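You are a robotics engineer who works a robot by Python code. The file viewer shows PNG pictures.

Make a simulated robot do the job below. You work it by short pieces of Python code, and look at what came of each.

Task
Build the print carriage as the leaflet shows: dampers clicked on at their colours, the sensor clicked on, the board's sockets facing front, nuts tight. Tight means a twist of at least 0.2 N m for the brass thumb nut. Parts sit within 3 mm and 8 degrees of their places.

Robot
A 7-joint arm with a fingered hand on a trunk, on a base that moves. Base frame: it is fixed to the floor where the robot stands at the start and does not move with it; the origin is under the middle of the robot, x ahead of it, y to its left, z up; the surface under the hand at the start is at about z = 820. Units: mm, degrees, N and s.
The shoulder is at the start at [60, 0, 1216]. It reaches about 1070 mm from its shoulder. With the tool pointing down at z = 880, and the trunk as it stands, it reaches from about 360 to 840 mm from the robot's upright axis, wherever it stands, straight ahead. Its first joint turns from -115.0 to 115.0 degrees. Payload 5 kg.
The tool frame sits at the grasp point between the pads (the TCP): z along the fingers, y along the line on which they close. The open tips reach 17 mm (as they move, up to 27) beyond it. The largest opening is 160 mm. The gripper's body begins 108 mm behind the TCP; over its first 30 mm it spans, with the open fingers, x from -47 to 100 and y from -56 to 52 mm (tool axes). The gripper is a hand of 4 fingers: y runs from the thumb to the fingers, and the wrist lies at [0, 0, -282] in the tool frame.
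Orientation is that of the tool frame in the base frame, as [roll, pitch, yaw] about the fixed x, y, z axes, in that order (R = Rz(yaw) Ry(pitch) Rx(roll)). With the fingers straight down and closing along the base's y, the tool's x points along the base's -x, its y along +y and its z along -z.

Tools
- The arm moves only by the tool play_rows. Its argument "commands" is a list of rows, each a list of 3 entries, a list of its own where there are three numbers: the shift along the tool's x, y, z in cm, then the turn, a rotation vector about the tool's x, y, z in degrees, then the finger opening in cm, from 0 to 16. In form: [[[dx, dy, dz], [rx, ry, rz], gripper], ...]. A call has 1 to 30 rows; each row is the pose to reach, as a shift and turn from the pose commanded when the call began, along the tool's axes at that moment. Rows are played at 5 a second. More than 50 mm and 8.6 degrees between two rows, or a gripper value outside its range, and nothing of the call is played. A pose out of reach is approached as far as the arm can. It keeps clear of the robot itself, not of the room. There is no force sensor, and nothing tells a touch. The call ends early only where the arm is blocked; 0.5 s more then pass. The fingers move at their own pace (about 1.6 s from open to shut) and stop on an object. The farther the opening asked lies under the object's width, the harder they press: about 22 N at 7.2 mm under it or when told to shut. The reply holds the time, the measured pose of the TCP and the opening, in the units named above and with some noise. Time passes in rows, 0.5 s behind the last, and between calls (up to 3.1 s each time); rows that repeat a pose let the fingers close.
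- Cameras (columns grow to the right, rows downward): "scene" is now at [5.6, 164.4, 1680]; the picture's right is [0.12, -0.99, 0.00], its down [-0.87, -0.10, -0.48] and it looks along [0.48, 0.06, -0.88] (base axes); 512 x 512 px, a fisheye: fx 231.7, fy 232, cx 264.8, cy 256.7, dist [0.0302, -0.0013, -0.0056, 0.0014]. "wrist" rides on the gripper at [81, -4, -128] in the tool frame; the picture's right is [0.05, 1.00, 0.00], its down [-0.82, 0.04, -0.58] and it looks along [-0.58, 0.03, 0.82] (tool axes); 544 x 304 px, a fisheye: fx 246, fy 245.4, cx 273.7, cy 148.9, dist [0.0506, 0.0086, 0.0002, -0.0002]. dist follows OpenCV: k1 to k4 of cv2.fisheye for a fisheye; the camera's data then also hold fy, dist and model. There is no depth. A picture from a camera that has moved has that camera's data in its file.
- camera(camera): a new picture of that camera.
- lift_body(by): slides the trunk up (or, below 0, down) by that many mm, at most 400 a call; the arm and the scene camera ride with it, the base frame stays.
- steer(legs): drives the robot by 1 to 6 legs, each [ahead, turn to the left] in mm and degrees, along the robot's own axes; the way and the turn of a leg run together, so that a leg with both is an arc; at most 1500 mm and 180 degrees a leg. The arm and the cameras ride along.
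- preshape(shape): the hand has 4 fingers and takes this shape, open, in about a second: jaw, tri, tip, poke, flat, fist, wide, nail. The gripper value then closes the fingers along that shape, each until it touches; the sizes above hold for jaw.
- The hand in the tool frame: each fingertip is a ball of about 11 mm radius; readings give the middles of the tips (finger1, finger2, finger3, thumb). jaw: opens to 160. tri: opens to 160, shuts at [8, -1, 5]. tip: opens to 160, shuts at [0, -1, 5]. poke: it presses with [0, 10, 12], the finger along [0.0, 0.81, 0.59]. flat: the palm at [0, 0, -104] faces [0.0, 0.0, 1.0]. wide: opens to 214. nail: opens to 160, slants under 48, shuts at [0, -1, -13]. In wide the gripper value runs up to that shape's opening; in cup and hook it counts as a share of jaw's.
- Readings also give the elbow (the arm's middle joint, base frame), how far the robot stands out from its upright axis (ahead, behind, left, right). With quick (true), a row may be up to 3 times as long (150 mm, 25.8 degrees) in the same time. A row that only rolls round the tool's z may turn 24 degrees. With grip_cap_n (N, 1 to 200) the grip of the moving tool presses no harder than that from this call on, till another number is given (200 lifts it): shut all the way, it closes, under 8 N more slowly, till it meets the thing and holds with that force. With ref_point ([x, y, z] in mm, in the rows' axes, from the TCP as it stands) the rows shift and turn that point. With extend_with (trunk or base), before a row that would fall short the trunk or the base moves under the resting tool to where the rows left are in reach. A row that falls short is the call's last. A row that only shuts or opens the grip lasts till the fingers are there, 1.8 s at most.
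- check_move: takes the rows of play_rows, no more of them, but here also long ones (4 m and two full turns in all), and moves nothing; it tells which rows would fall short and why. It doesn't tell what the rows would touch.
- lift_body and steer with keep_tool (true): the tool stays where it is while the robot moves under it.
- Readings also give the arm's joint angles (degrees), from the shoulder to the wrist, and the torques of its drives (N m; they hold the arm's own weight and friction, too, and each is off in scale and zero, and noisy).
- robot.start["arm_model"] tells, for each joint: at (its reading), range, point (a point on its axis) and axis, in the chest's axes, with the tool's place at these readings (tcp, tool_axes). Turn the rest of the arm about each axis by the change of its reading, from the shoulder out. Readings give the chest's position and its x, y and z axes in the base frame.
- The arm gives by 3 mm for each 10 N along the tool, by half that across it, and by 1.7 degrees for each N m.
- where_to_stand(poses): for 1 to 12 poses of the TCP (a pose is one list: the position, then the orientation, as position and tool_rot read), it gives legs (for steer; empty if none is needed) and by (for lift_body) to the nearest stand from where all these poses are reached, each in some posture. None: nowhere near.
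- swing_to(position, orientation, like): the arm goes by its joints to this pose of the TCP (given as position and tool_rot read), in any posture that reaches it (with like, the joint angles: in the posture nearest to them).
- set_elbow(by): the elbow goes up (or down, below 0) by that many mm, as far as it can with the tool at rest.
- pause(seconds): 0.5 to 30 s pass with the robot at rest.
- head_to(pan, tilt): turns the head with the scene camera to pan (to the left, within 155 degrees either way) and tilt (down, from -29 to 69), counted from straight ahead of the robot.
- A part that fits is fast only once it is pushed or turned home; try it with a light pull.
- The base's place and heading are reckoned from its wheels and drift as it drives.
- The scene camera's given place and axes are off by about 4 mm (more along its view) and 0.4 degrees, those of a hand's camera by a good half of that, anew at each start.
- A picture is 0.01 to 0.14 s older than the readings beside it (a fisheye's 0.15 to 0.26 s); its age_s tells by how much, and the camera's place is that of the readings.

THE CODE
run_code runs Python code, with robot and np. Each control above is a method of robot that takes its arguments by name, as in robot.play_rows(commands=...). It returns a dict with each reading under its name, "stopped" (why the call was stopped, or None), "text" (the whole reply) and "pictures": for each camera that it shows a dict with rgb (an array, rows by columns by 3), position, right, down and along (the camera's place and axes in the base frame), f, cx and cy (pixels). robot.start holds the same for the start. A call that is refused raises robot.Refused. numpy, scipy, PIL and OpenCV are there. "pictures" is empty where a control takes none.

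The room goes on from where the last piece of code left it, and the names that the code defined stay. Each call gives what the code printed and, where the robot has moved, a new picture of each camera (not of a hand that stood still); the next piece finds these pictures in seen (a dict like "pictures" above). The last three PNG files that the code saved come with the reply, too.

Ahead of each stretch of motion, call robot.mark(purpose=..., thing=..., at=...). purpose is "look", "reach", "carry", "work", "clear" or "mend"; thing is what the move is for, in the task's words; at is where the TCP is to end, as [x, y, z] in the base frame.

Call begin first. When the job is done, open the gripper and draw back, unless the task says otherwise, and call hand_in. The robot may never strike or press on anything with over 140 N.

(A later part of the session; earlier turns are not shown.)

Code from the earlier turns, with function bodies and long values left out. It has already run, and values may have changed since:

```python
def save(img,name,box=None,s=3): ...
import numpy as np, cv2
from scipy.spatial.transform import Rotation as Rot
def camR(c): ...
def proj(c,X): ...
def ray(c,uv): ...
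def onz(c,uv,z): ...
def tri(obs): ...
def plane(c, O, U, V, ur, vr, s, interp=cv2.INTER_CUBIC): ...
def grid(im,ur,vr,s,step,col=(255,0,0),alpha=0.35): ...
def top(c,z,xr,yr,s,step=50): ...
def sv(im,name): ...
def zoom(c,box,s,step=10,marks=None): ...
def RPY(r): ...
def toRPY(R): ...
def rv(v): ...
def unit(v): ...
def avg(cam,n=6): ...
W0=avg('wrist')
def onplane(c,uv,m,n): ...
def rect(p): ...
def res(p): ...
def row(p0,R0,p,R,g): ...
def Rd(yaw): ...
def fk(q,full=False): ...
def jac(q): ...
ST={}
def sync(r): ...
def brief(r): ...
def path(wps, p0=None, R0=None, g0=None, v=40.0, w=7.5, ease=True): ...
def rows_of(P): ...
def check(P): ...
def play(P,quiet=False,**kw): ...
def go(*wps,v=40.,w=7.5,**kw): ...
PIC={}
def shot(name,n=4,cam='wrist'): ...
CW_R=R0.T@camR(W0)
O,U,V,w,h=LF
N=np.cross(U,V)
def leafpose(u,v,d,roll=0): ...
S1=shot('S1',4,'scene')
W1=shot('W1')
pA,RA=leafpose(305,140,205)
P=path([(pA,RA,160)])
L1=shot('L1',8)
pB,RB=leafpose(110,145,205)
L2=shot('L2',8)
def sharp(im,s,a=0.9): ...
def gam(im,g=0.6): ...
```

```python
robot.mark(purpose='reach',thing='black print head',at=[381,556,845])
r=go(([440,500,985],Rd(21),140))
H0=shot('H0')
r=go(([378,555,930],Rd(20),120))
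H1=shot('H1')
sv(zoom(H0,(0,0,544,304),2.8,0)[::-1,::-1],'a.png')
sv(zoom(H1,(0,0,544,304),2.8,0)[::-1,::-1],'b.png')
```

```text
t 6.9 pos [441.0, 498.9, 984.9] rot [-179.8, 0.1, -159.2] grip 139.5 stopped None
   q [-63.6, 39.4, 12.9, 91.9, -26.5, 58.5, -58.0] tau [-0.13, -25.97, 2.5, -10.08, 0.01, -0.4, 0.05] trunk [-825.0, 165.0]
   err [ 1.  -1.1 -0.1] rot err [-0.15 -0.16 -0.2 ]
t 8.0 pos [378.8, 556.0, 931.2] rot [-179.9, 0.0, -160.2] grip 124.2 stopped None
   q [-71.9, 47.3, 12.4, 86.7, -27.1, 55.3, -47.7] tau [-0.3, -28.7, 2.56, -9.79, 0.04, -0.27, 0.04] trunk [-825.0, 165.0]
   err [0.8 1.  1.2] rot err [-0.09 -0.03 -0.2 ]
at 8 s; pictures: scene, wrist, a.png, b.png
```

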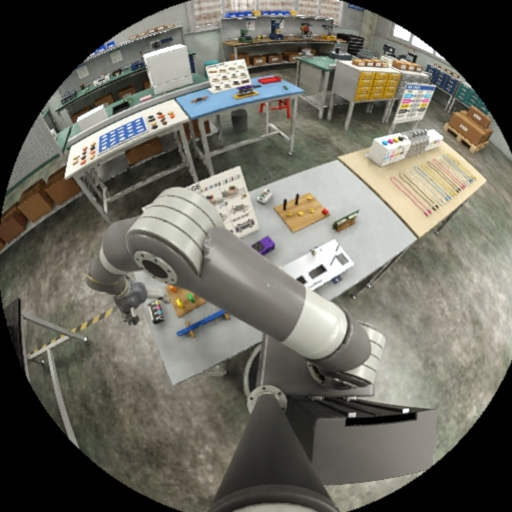

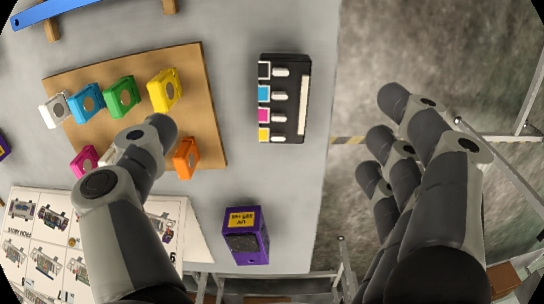

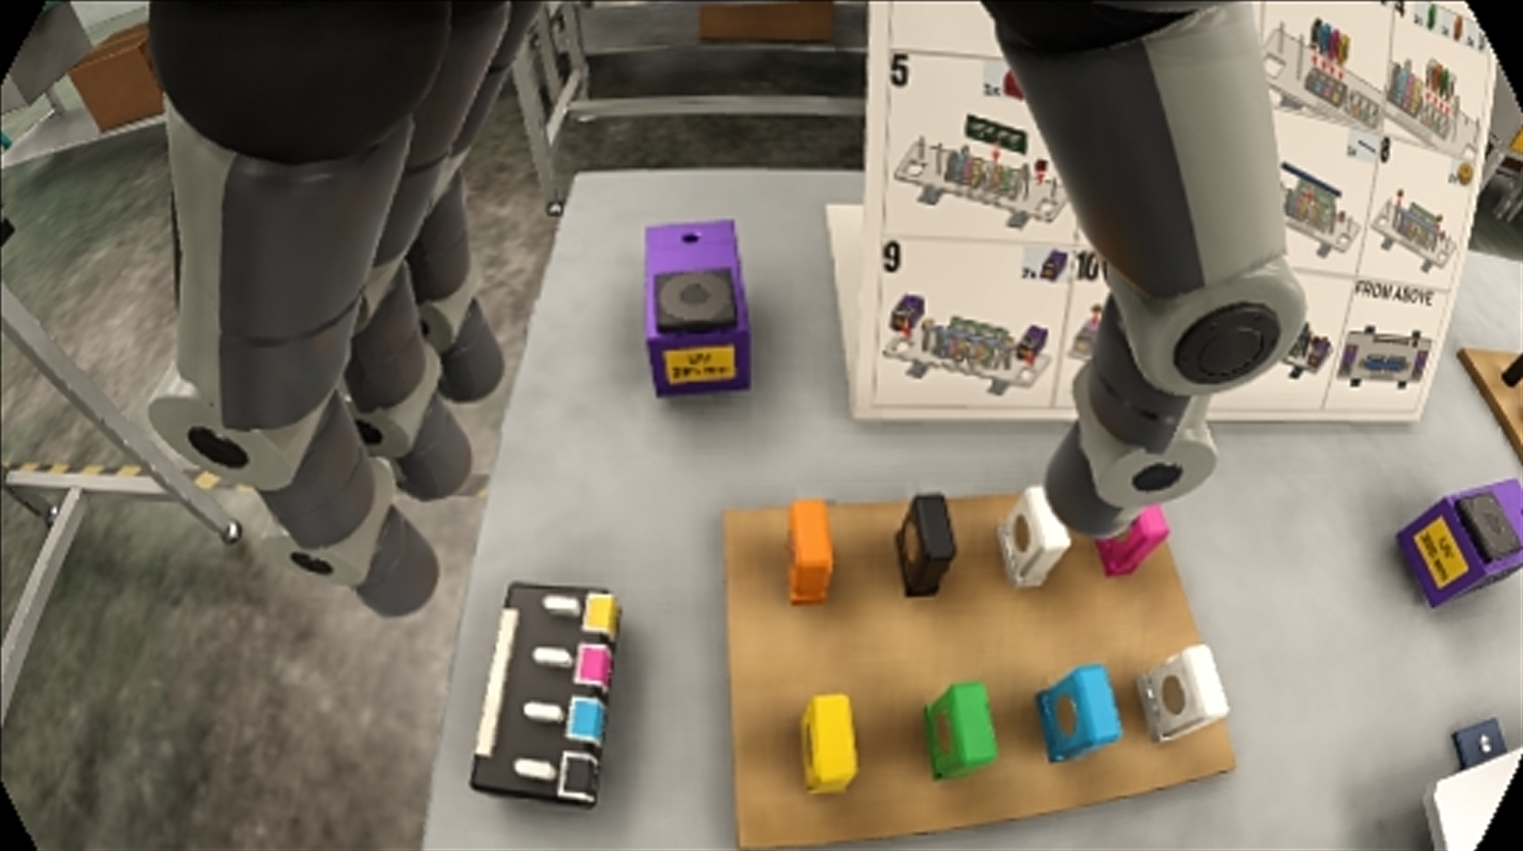

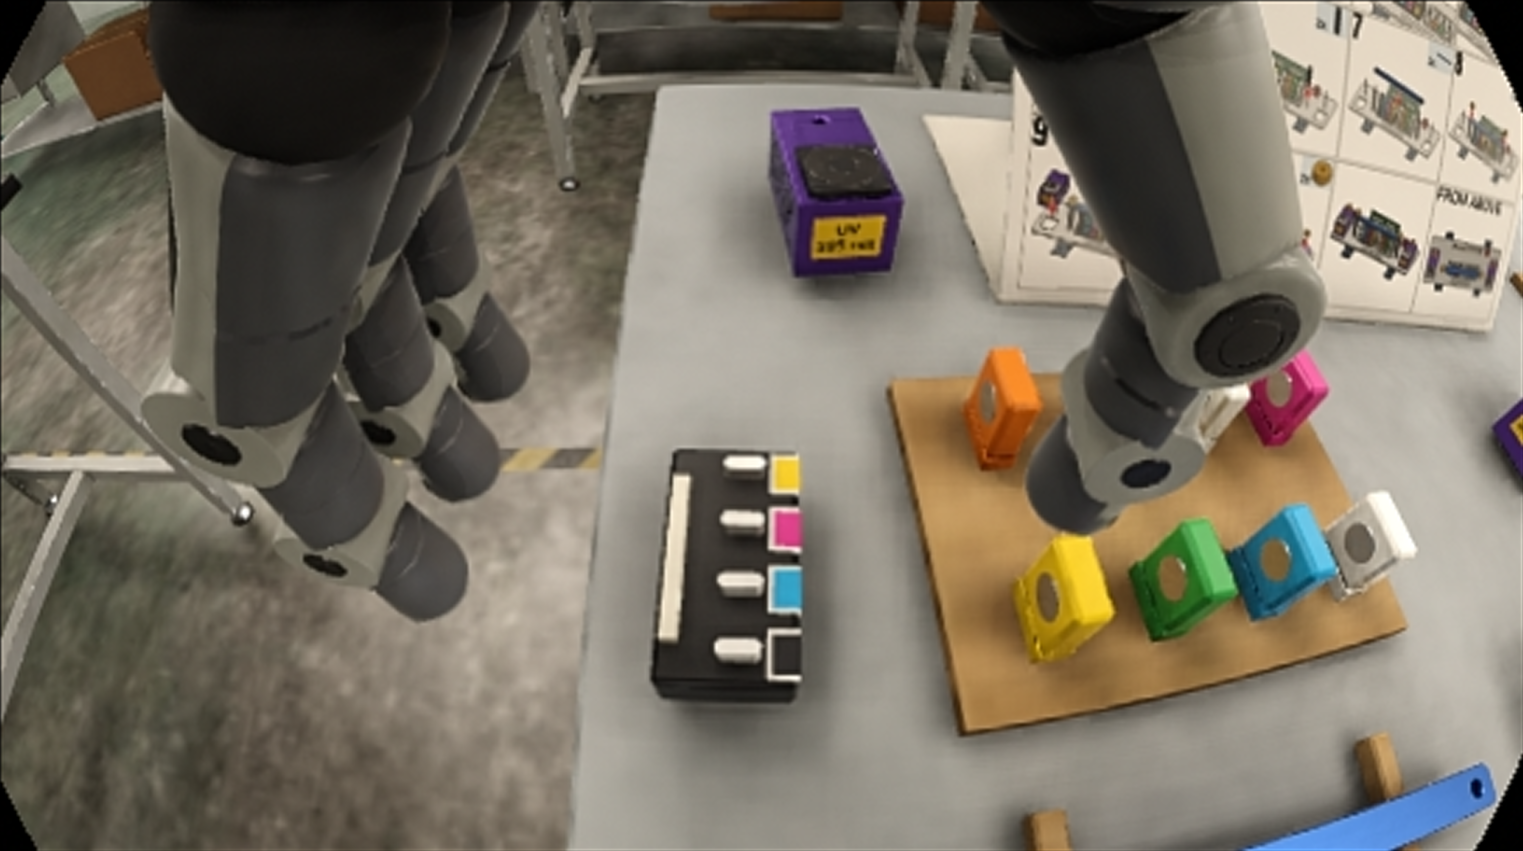

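```python
r=robot.camera(camera='wrist'); print(r.keys()); print({k:v for k,v in r['pictures']['wrist'].items() if k!='rgb'})
H1b=avg('wrist',6)
print(H1['position'],H1b['position'],seen['wrist']['position'],H1['along'],H1b['along'])
def flow(a,b,box):
    x0,y0,x1,y1=box
    A=cv2.cvtColor(a[y0:y1,x0:x1],cv2.COLOR_RGB2GRAY).astype(np.float32);B=cv2.cvtColor(b[y0:y1,x0:x1],cv2.COLOR_RGB2GRAY).astype(np.float32)
    M=np.eye(2,3,dtype=np.float32); cc,M=cv2.findTransformECC(A,B,M,cv2.MOTION_TRANSLATION); return M[:,2]
print(flow(H1['rgb'],H1b['rgb'],(245,45,320,150)),flow(H1['rgb'],H1b['rgb'],(215,195,280,275)),flow(seen['wrist']['rgb'],H1b['rgb'],(245,45,320,150)))
print(np.abs(r['pictures']['wrist']['rgb'].astype(float)-H1b['rgb']).mean())
for k,c in PIC.items():
    if k[0]!='S':
        print(k,c['tR'].T@(c['position']-c['tp']),c['cR'].T@(c['position']-c['cp']),Rot.from_matrix(CW_R.T@c['tR'].T@camR(c)).as_rotvec(degrees=True),Rot.from_matrix(CW_R.T@c['cR'].T@camR(c)).as_rotvec(degrees=True))
```

```text
dict_keys(['stopped', 'text', 'taken', 'pictures'])
{'position': array([ 304.7,  525. , 1059.6]), 'right': array([-0.39,  0.92, -0.  ]), 'down': array([0.75, 0.32, 0.58]), 'along': array([ 0.53,  0.22, -0.82]), 'f': 246.0, 'cx': 273.7, 'cy': 148.9, 'fy': 245.4, 'dist': array([ 0.05,  0.01,  0.  , -0.  ]), 'model': 'fisheye', 'age_s': 0.2}
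[ 304.7  525.  1059.6] [ 304.7  525.  1059.6] [ 304.7  525.  1059.6] [ 0.53  0.22 -0.82] [ 0.53  0.22 -0.82]
[-0. -0.] [-0. -0.] [-0.  0.]
0.6696114712332302
W1 [  79.95   -4.32 -128.4 ] [  79.95   -4.32 -128.4 ] [ 0.   -0.04  0.07] [ 0.   -0.04  0.07]
L1 [  81.55   -2.94 -128.94] [  81.68   -3.82 -128.97] [-0.04  0.   -0.04] [0.17 0.22 0.08]
L2 [  82.19   -5.27 -127.87] [  81.54   -4.83 -127.82] [-0.07 -0.01  0.01] [0.04 0.04 0.01]
H0 [  79.74   -3.99 -130.33] [  79.44   -4.64 -130.1 ] [ 0.09  0.16 -0.05] [ 0.   -0.12 -0.01]
H1 [  80.22   -4.29 -128.39] [  79.14   -3.12 -129.6 ] [-0.04  0.06  0.17] [-0.03 -0.14  0.27]
at 8 s; pictures: none, as the robot has not moved
```

```python
r=robot.pause(seconds=0.5); brief(r); ST['r']=r
H2=shot('H2',6)
print(H2['position'],flow(H1['rgb'],H2['rgb'],(245,45,320,150)),flow(H1['rgb'],H2['rgb'],(215,195,280,275)),flow(H1['rgb'],H2['rgb'],(370,75,420,120)))
for k,c in PIC.items():
    if k[0]!='S':
        p,R=fk(c['q']); ch=np.array([89.7,-8.7,1216.2]); Rc=rv([0,0,-12.05])
        print(k,ch+Rc@p-c['cp'],c['tp']-c['cp'],Rot.from_matrix(Rc@R@c['cR'].T).as_rotvec(degrees=True),Rot.from_matrix(c['tR']@c['cR'].T).as_rotvec(degrees=True))
print(r['text'])
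sv(gam(zoom(H2,(245,45,325,150),11)),'a.png')
sv(gam(zoom(H0,(315,10,385,105),12)),'b.png')
```

```text
t 8.5 pos [378.7, 555.8, 931.2] rot [179.9, 0.0, -160.2] grip 121.1 stopped None
   q [-71.7, 47.2, 12.5, 86.9, -27.0, 55.1, -47.7] tau [0.37, -28.9, 1.95, -9.79, 0.06, -0.3, 0.12] trunk [-825.0, 165.0]
[ 304.9  524.3 1059.2] [-1.72  0.84] [-0.96  0.59] [-3.03 -0.19]
W1 [-0.59 -0.41  0.28] [0. 0. 0.] [ 0.03 -0.01 -0.13] [0. 0. 0.]
L1 [-2.1   0.28 -0.86] [-0.27 -0.46 -0.52] [-0.04  0.27  0.11] [0.1  0.27 0.13]
L2 [-0.7   0.49  0.67] [ 0.19  0.68 -0.02] [0.06 0.06 0.02] [-0.03  0.11  0.04]
H0 [-0.86 -0.8   0.64] [ 1.  -1.1 -0.1] [-0.19 -0.07 -0.02] [-0.15 -0.16 -0.2 ]
H1 [-0.74  1.15  0.63] [0.8 1.  1.2] [-0.04 -0.01 -0.16] [-0.09 -0.03 -0.2 ]
H2 [-0.26  0.46  0.75] [0.7 0.8 1.2] [ 0.07  0.07 -0.23] [ 0.09  0.03 -0.2 ]
clock: 8.5
position: [378.7, 555.8, 931.2]
tool_rot: [179.9, 0.0, -160.2]
grip_width: 121.1
shape: jaw
fingertips: [[29.8, 69.9, 6.7], [-0.3, 69.8, 7.5], [-29.3, 70.1, 6.6], [0.1, -71.6, 4.8]]
joint angles: [-71.7, 47.2, 12.5, 86.9, -27.0, 55.1, -47.7]
joint torques: [0.37, -28.9, 1.95, -9.79, 0.06, -0.3, 0.12]
elbow: [299.6, 247.9, 1451.1]
trunk travel left (down, up): [-825.0, 165.0]
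robot x, y, heading: [86.1, -10.2, -12.2]
stands out: [302.0, 302.0, 713.0, 345.0]
chest position: [91.9, -8.7, 1217.4]
chest axes: [[0.978, -0.2088, 0.0], [0.2088, 0.978, -0.0002], [0.0001, 0.0002, 1.0]]
head pan, tilt: [6.6, 61.1]
at 9 s; pictures: scene, wrist, a.png, b.png
```

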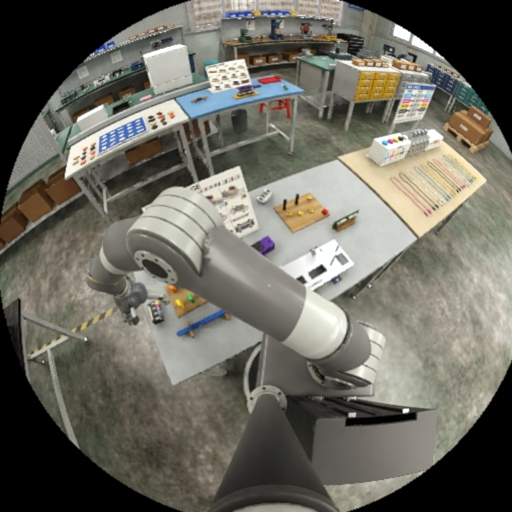

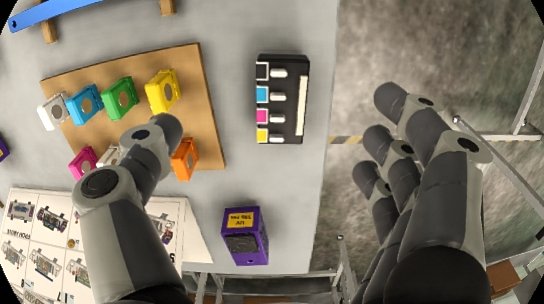

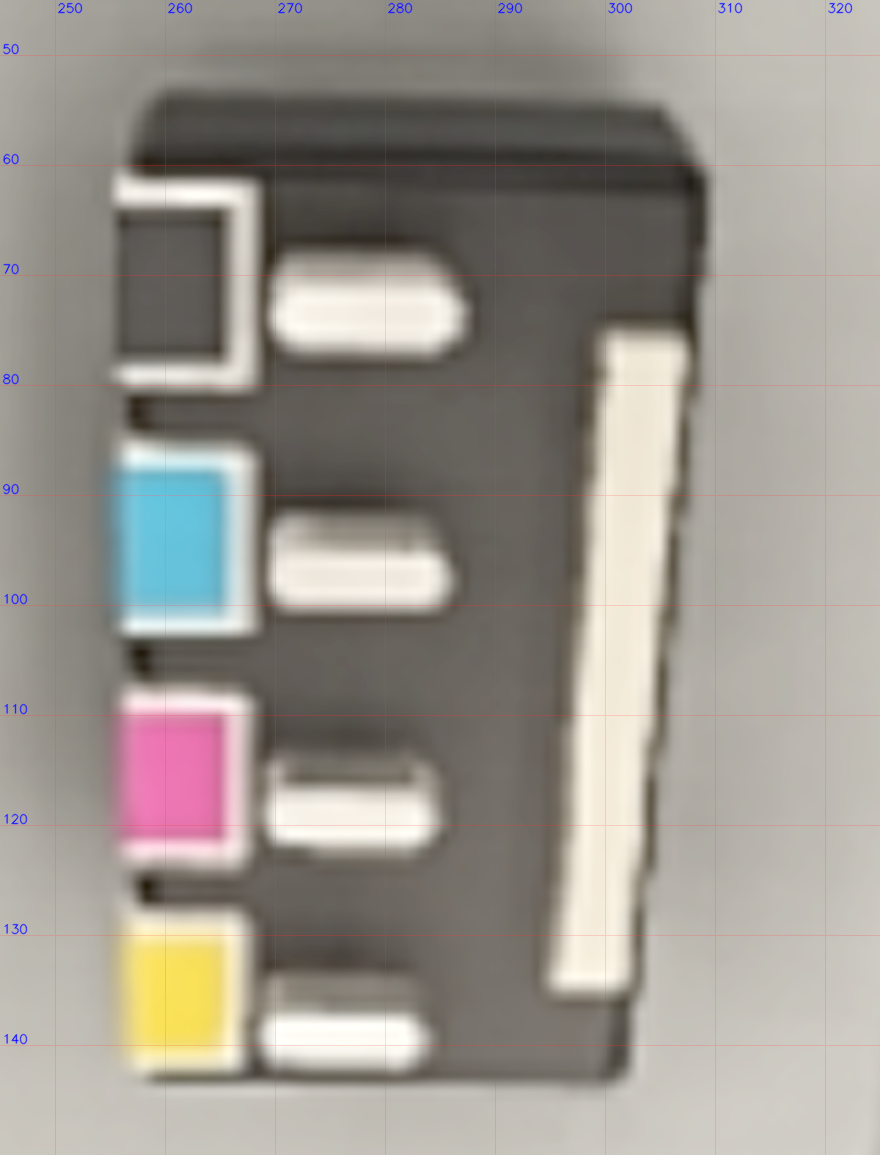

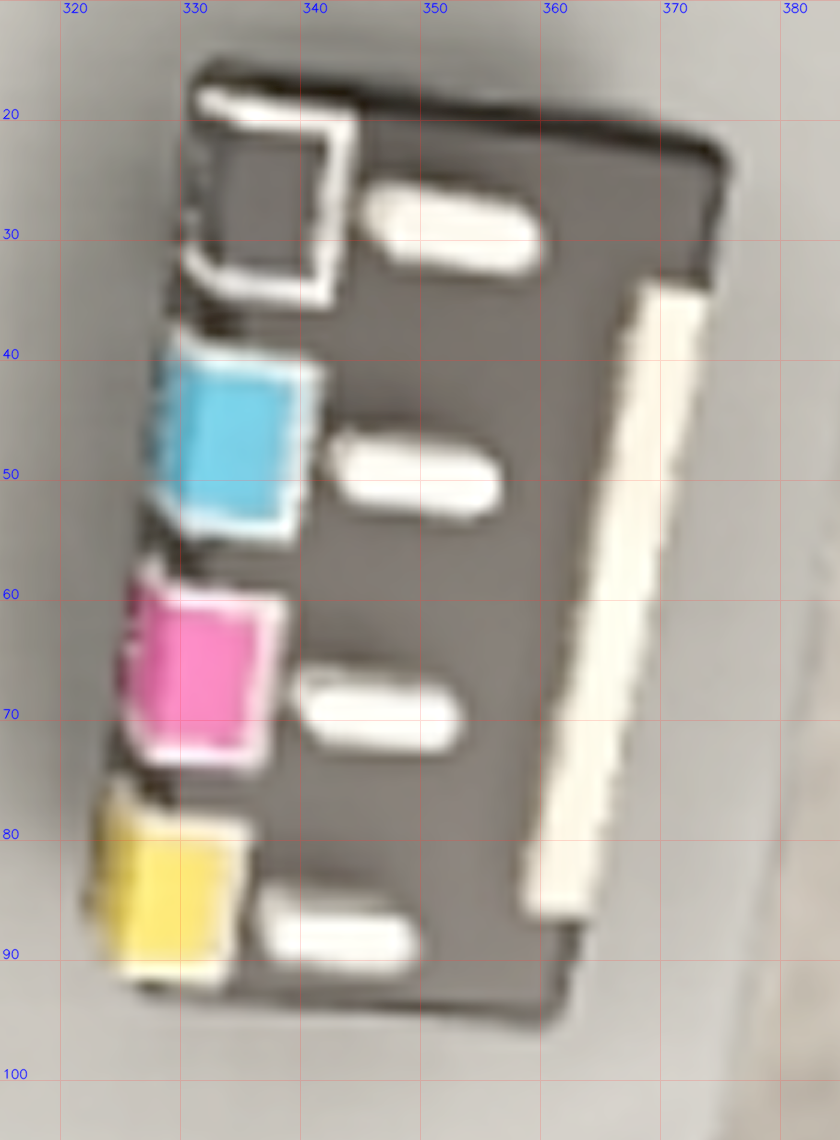

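```python
a=[(268.7,61.0),(268.5,80.6),(268.5,85.3),(268.3,102.8),(268.2,107.5),(268,123.8),(267.8,127.7),(267.5,142.5),(299.5,74.8),(307.7,75),(294.8,135.3),(302.3,135.5),(278.5,73.8),(277.8,97.7),(277,119.3),(276.2,139.5),(302,143.3)]
b=[(344.9,19.0),(342.8,35.9),(342,40.2),(339.8,55.4),(339.1,59.6),(337,74.5),(336.2,78.3),(334.3,92.3),(368.3,33.2),(374.3,34.2),(358.3,86),(364.2,86.7),(353.5,29.5),(350.2,50),(346.8,69.8),(343.5,88.5),(361.7,95.7)]
for u,v in zip(a,b): print(*tri([(H2,u),(H0,v)]))
sv(zoom(H2,(30,0,240,200),7),'a.png')
sv(zoom(H0,(80,0,300,180),7),'b.png')
```

```text
[357.82 542.41 850.43] [[0.1, 0.2], [-0.1, -0.2]]
[374.67 549.19 850.35] [[0.2, 0.3], [-0.2, -0.3]]
[379.21 551.05 849.29] [[0.2, 0.3], [-0.2, -0.3]]
[395.17 557.29 849.73] [[0.2, 0.2], [-0.1, -0.2]]
[399.72 559.02 849.7 ] [[0.2, 0.2], [-0.1, -0.2]]
[415.8  565.36 850.43] [[0.2, 0.2], [-0.1, -0.2]]
[420.24 566.96 850.  ] [[0.2, 0.3], [-0.2, -0.2]]
[435.74 572.99 851.59] [[0.3, 0.3], [-0.2, -0.3]]
[358.41 571.75 852.64] [[0.3, 0.4], [-0.2, -0.4]]
[355.9  578.67 851.73] [[0.3, 0.4], [-0.2, -0.4]]
[415.74 593.87 853.98] [[0.1, 0.1], [-0.1, -0.1]]
[413.25 600.98 853.61] [[0.1, 0.1], [-0.1, -0.1]]
[363.2  553.7  857.78] [[0.2, 0.2], [-0.1, -0.2]]
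[383.96 561.91 857.37] [[0.1, 0.2], [-0.1, -0.1]]
[404.92 570.2  856.47] [[0.2, 0.3], [-0.2, -0.3]]
[425.6  578.14 857.12] [[0.2, 0.2], [-0.2, -0.2]]
[425.46 607.59 847.38] [[0.3, 0.3], [-0.2, -0.3]]
at 9 s; pictures: a.png, b.png
```

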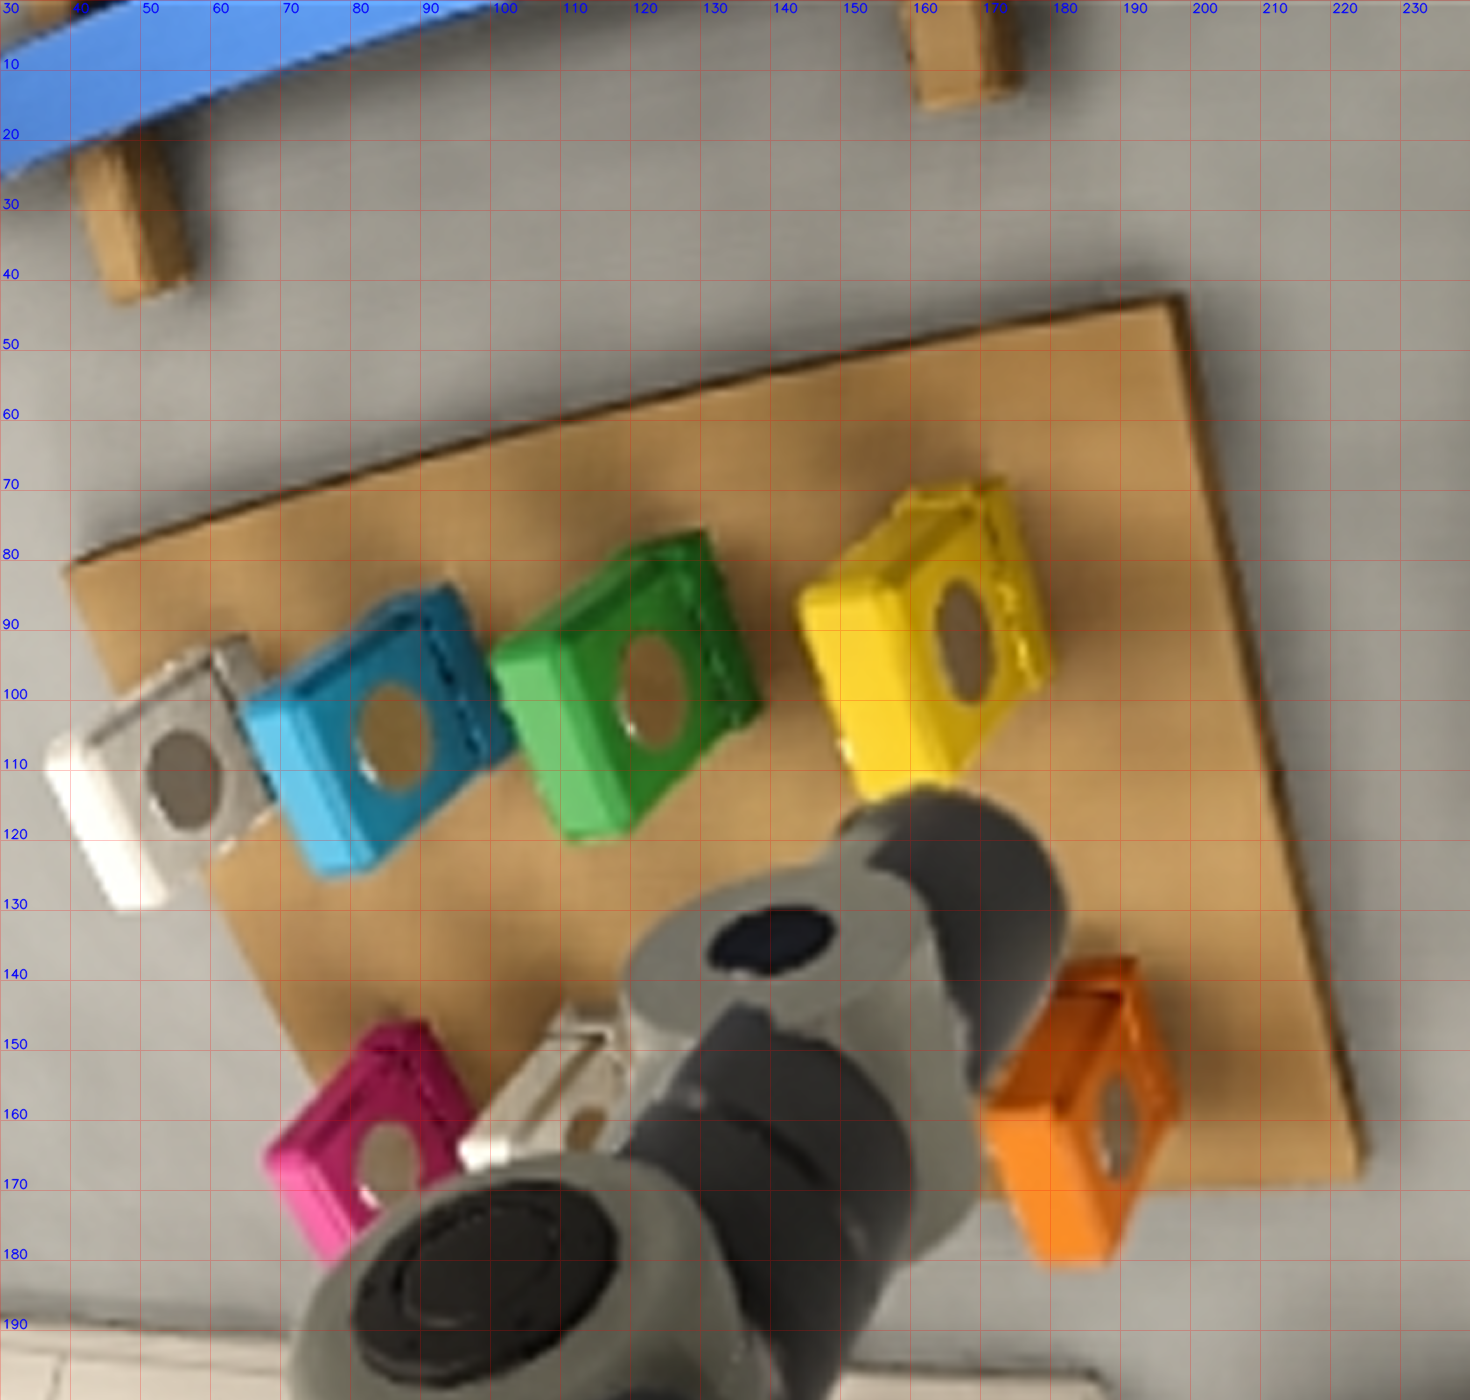

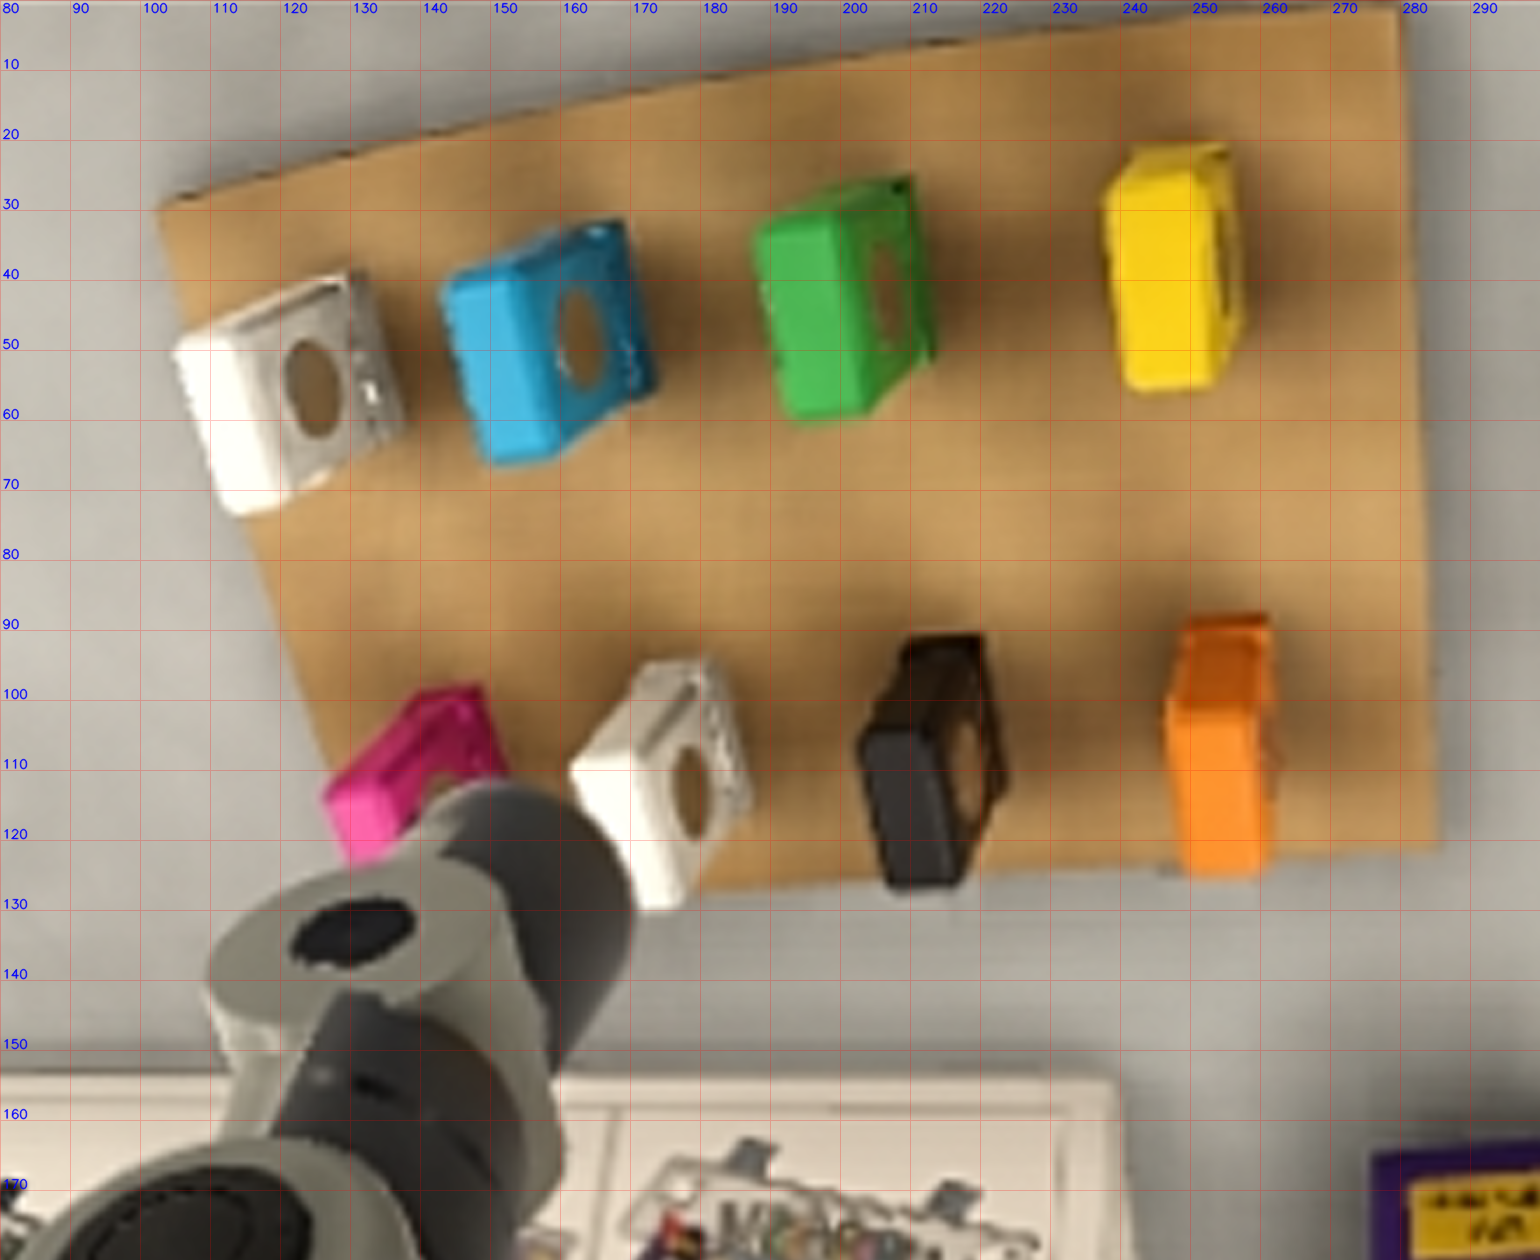

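```python
for u,v in [((196.5,42.5),(279.7,0.5)),((39.5,81.5),(102.5,30)),((224.5,168.5),(286,121))]: print(*tri([(H2,u),(H0,v)]))
a=gam(zoom(L1,(88,85,158,140),12),0.8)[::-1,::-1]; b=gam(zoom(W1,(268,142,318,192),13.2),0.8)[::-1,::-1]; c=gam(zoom(W0,(198,174,243,219),14.67),0.8)[::-1,::-1]
hh=min(a.shape[0],b.shape[0],c.shape[0])
sv(np.hstack([a[:hh],b[:hh]]),'a.png'); sv(c,'b.png')
sv(gam(top(H2,850,(330,460),(520,630),9,10)),'c.png')
```

```text
[370.68 474.29 828.7 ] [[0.3, 0.5], [-0.2, -0.5]]
[473.11 277.12 828.27] [[0.2, 0.3], [-0.2, -0.3]]
[502.48 543.26 833.25] [[0.2, 0.3], [-0.2, -0.3]]
at 9 s; pictures: a.png, b.png, c.png
```

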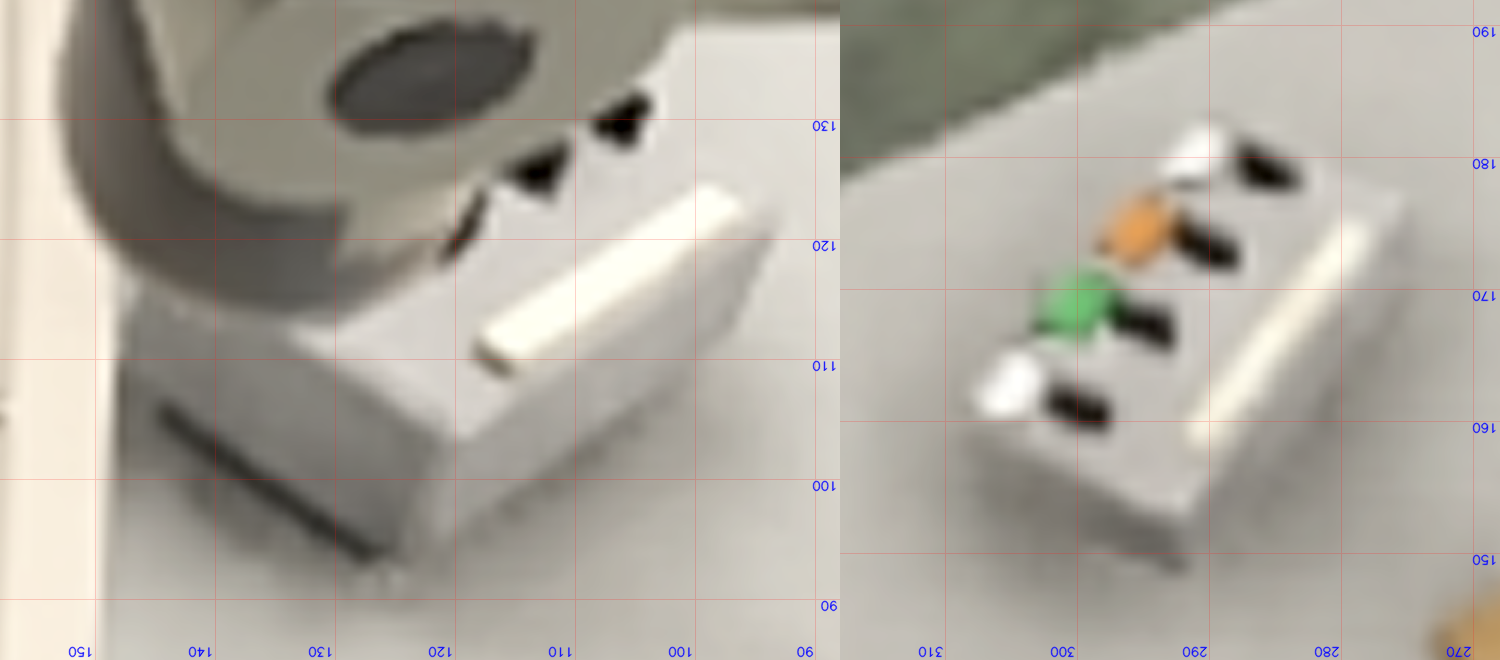

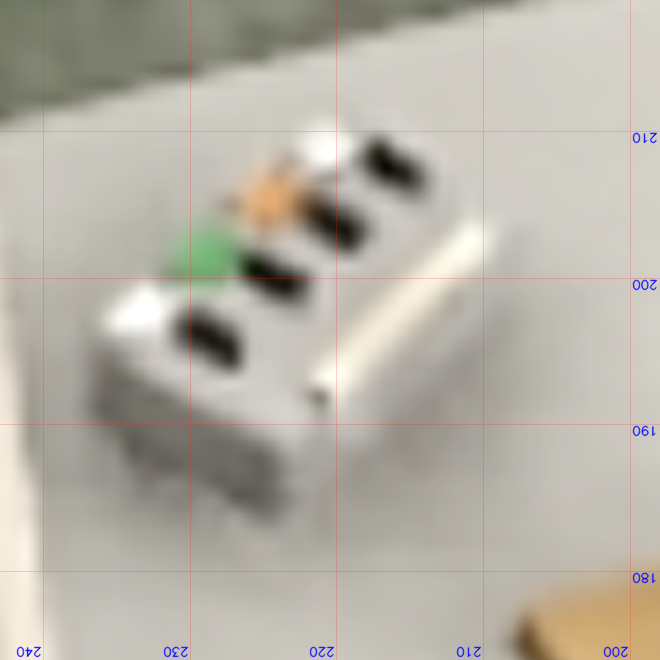

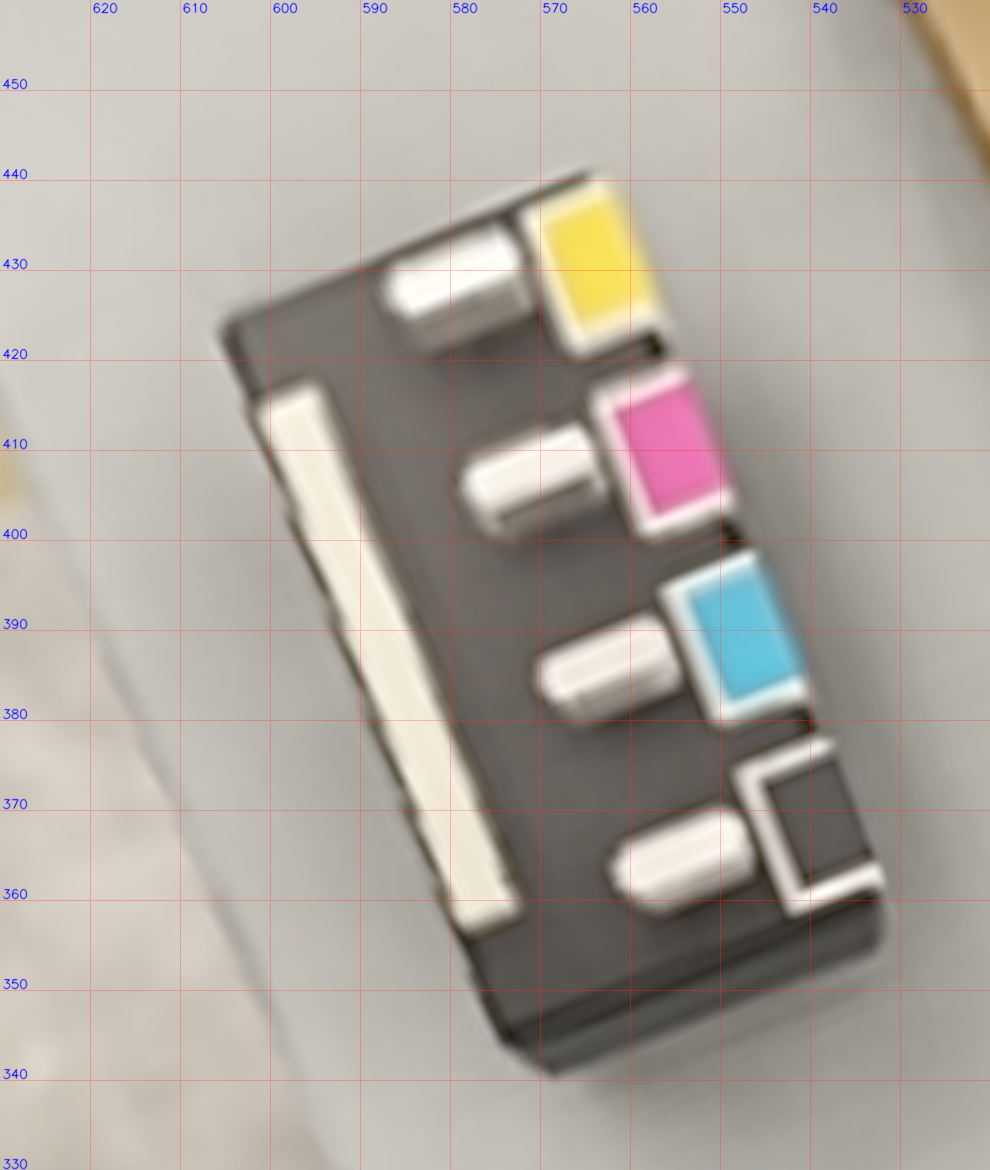

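```python
lib4=r'''
def smooth(wps,v=44.,acc=12.,dec=8.,blend=40.,kw=5.6,tail=True):
    # wps: (p,R,g[,v[,blend]]); rounded corners, eased start and stop
    K=[(ST['p'],ST['R'],ST['g'],v,0)]
    for wp in wps:
        a=K[-1]; K.append((a[0] if wp[0] is None else np.asarray(wp[0],float),a[1] if wp[1] is None else wp[1],a[2] if wp[2] is None else wp[2],wp[3] if len(wp)>3 and wp[3] else v,wp[4] if len(wp)>4 else blend))
    def ang(A,B): return np.degrees(Rot.from_matrix(A.T@B).magnitude())
    def dist(a,b): return max(np.linalg.norm(a[0]-b[0]),kw*ang(a[1],b[1]),1e-6)
    def lerp(a,b,t): return (a[0]+(b[0]-a[0])*t,a[1]@rv(Rot.from_matrix(a[1].T@b[1]).as_rotvec(degrees=True)*t),a[2]+(b[2]-a[2])*t)
    L=[dist(K[i],K[i+1]) for i in range(len(K)-1)]
    B=[0]+[min(K[i][4],L[i-1]*(0.9 if i==1 else 0.5),L[i]*(0.9 if i==len(K)-2 else 0.5)) for i in range(1,len(K)-1)]+[0]
    D=[K[0][:3]]; VL=[K[1][3]]
    for i in range(len(L)):
        t0=B[i]/L[i]; t1=1-B[i+1]/L[i]; n=max(1,int((t1-t0)*L[i]/1.0))
        for t in np.linspace(t0,t1,n+1)[1:]: D.append(lerp(K[i],K[i+1],t)); VL.append(K[i+1][3])
        if B[i+1]>0:
            a=lerp(K[i],K[i+1],t1); b=K[i+1]; c=lerp(K[i+1],K[i+2],B[i+1]/L[i+1])
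            for t in np.linspace(0,1,int(2*B[i+1])+3)[1:]: D.append(lerp(lerp(a,b,t),lerp(b,c,t),t)); VL.append(min(K[i+1][3],34) if t<.6 else min(K[i+2][3],34))
    ds=np.array([dist(D[i],D[i+1]) for i in range(len(D)-1)]); Vv=np.array(VL,float); Vv[0]=min(Vv[0],2.); Vv[-1]=0.3
    for i in range(len(ds)): Vv[i+1]=min(Vv[i+1],np.sqrt(Vv[i]**2+2*acc*ds[i]))
    for i in range(len(ds)-1,-1,-1): Vv[i]=min(Vv[i],np.sqrt(Vv[i+1]**2+2*dec*ds[i]))
    T=np.concatenate([[0],np.cumsum(2*ds/(Vv[:-1]+Vv[1:]))]); n=max(1,int(np.ceil(T[-1])))
    ts=list(np.arange(1,n+1)*T[-1]/n)
    if tail: ts.insert(-1,T[-1]-0.35*T[-1]/n)
    out=[]
    for t in ts:
        j=min(np.searchsorted(T,t),len(T)-1); j=max(j,1); out.append(lerp(D[j-1],D[j],min(1,(t-T[j-1])/(T[j]-T[j-1]))))
    return out
def mv(*wps,v=44.,blend=40.,dec=8.,acc=12.,tail=True,**kw): return play(smooth(wps,v=v,blend=blend,dec=dec,acc=acc,tail=tail),**kw)
def grip(g,**kw): return play([(ST['p'],ST['R'],g)],**kw)
def Rd(yaw): return rv([0,0,yaw])@np.diag([-1.,1,-1])
def hd(a): return np.array([np.cos(np.radians(a)),np.sin(np.radians(a)),0])
Z=np.array([0,0,1.])
'''
open('lib4.py','w').write(lib4); exec(lib4)
yaw=21.5; c=np.array([392.5,568.5,0])+hd(yaw+90)*1
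robot.mark(purpose='reach',thing='black print head',at=(c+Z*848).tolist())
P=smooth([(c+Z*880,Rd(yaw),72)])
P=[(p,R,max(72,g-20)) for p,R,g in P]
print([np.round(p,1).tolist() for p,R,g in P])
r=play(P); H3=shot('H3')
sv(gam(zoom(H3,(170,30,390,200),6.5)),'a.png')
sv(gam(top(H3,850,(330,460),(520,630),9,10)),'b.png')
```

```text
[[379.8, 556.8, 923.7], [384.1, 561.3, 908.3], [388.5, 565.7, 892.8], [391.2, 568.5, 883.3], [392.0, 569.2, 880.6], [392.1, 569.4, 880.0]]
t 10.2 pos [391.8, 569.7, 879.9] rot [179.9, -0.1, -158.6] grip 69.1 stopped None
   q [-71.4, 54.3, 12.4, 81.8, -27.8, 52.8, -49.0] tau [-0.64, -30.6, 2.49, -9.86, -0.04, -0.4, 0.19] trunk [-825.0, 165.0]
   err [-0.33  0.27 -0.1 ] rot err [ 0.06  0.13 -0.1 ]
at 10 s; pictures: scene, wrist, a.png, b.png
```

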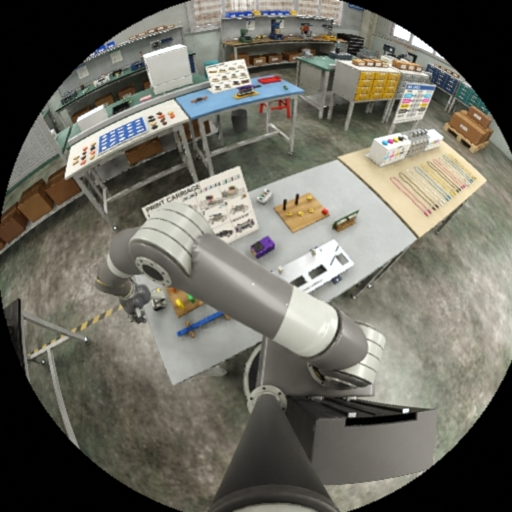

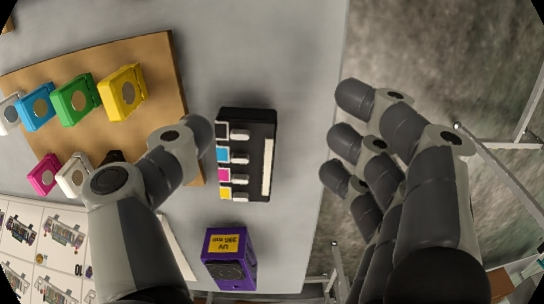

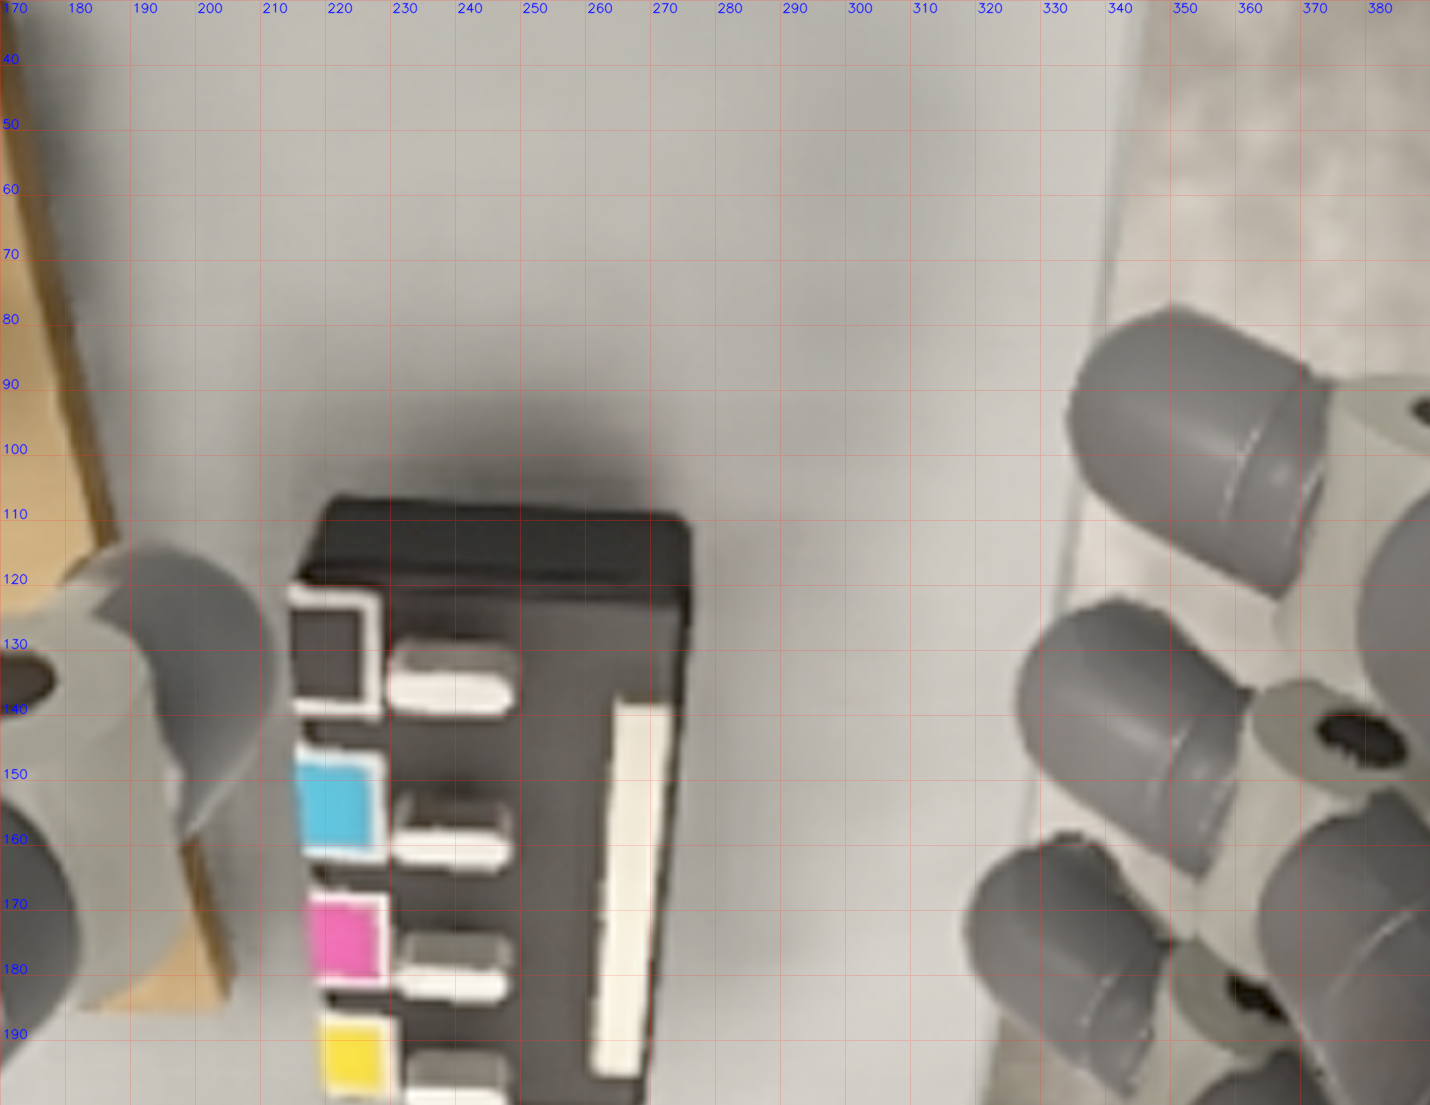

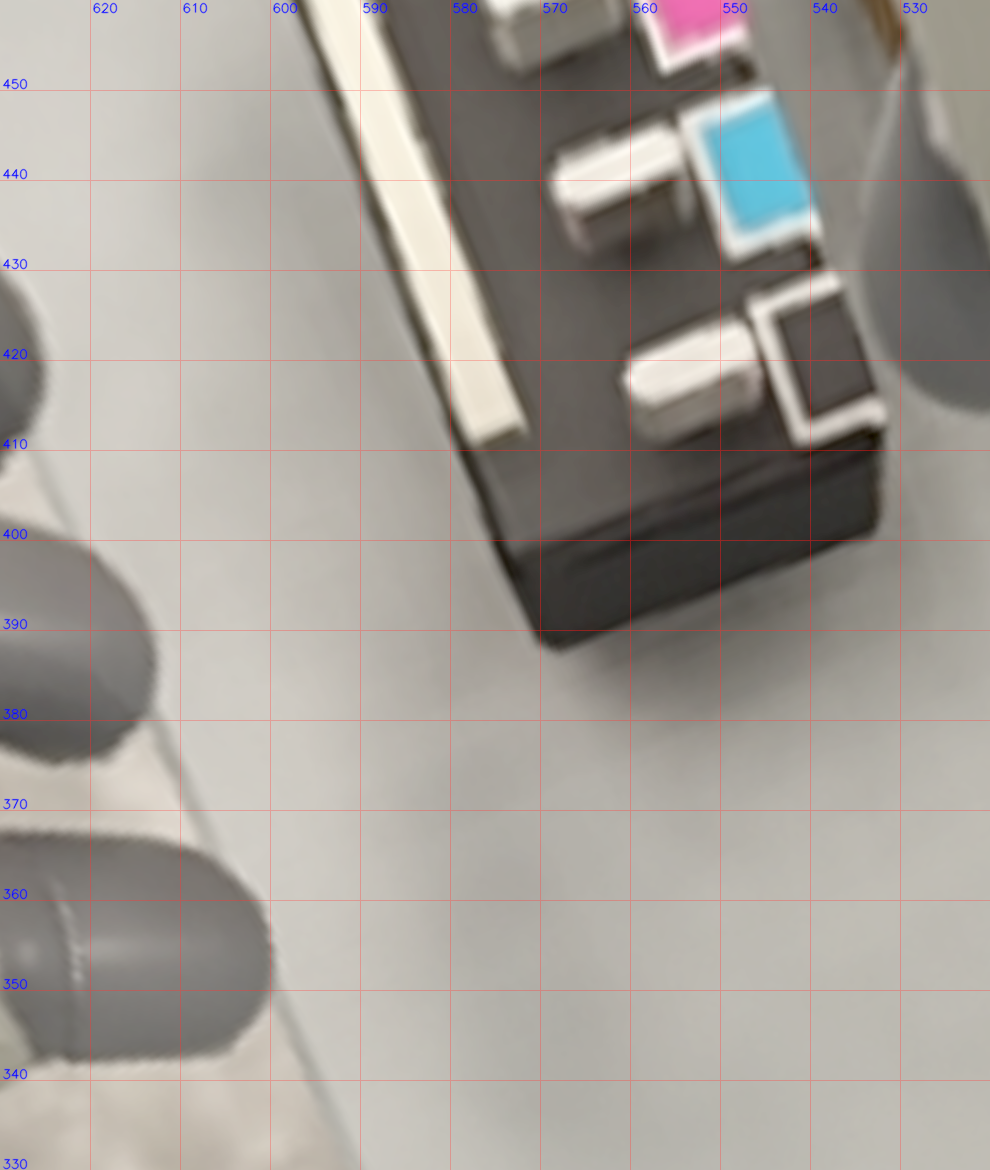

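```python
S3=shot('S3',4,'scene')
sv(np.hstack([top(H2,828,(330,700),(380,660),2.6,20),top(H3,828,(330,700),(380,660),2.6,20)]),'a.png')
sv(np.hstack([zoom(S1,(130,240,230,340),7,0),zoom(S3,(130,240,230,340),7,0)]),'b.png')
sv(gam(top(H3,850,(380,510),(520,630),9,10)),'c.png')
print(ST['r']['text'])
```

```text
clock: 10.2
position: [391.8, 569.7, 879.9]
tool_rot: [179.9, -0.1, -158.6]
grip_width: 69.1
shape: jaw
fingertips: [[30.1, 44.6, 5.7], [-0.1, 45.0, 6.1], [-30.8, 45.0, 6.4], [-0.3, -46.3, 3.9]]
joint angles: [-71.4, 54.3, 12.4, 81.8, -27.8, 52.8, -49.0]
joint torques: [-0.64, -30.6, 2.49, -9.86, -0.04, -0.4, 0.19]
elbow: [315.0, 274.2, 1410.0]
joints allow a turn about the tool's z of: [230.0, -140.0]
trunk travel left (down, up): [-825.0, 165.0]
robot x, y, heading: [86.1, -10.2, -12.2]
stands out: [302.0, 302.0, 724.0, 345.0]
chest position: [92.0, -8.5, 1217.4]
chest axes: [[0.978, -0.2088, -0.0001], [0.2088, 0.978, -0.0004], [0.0001, 0.0003, 1.0]]
head pan, tilt: [6.6, 61.1]
at 10 s; pictures: a.png, b.png, c.png
```

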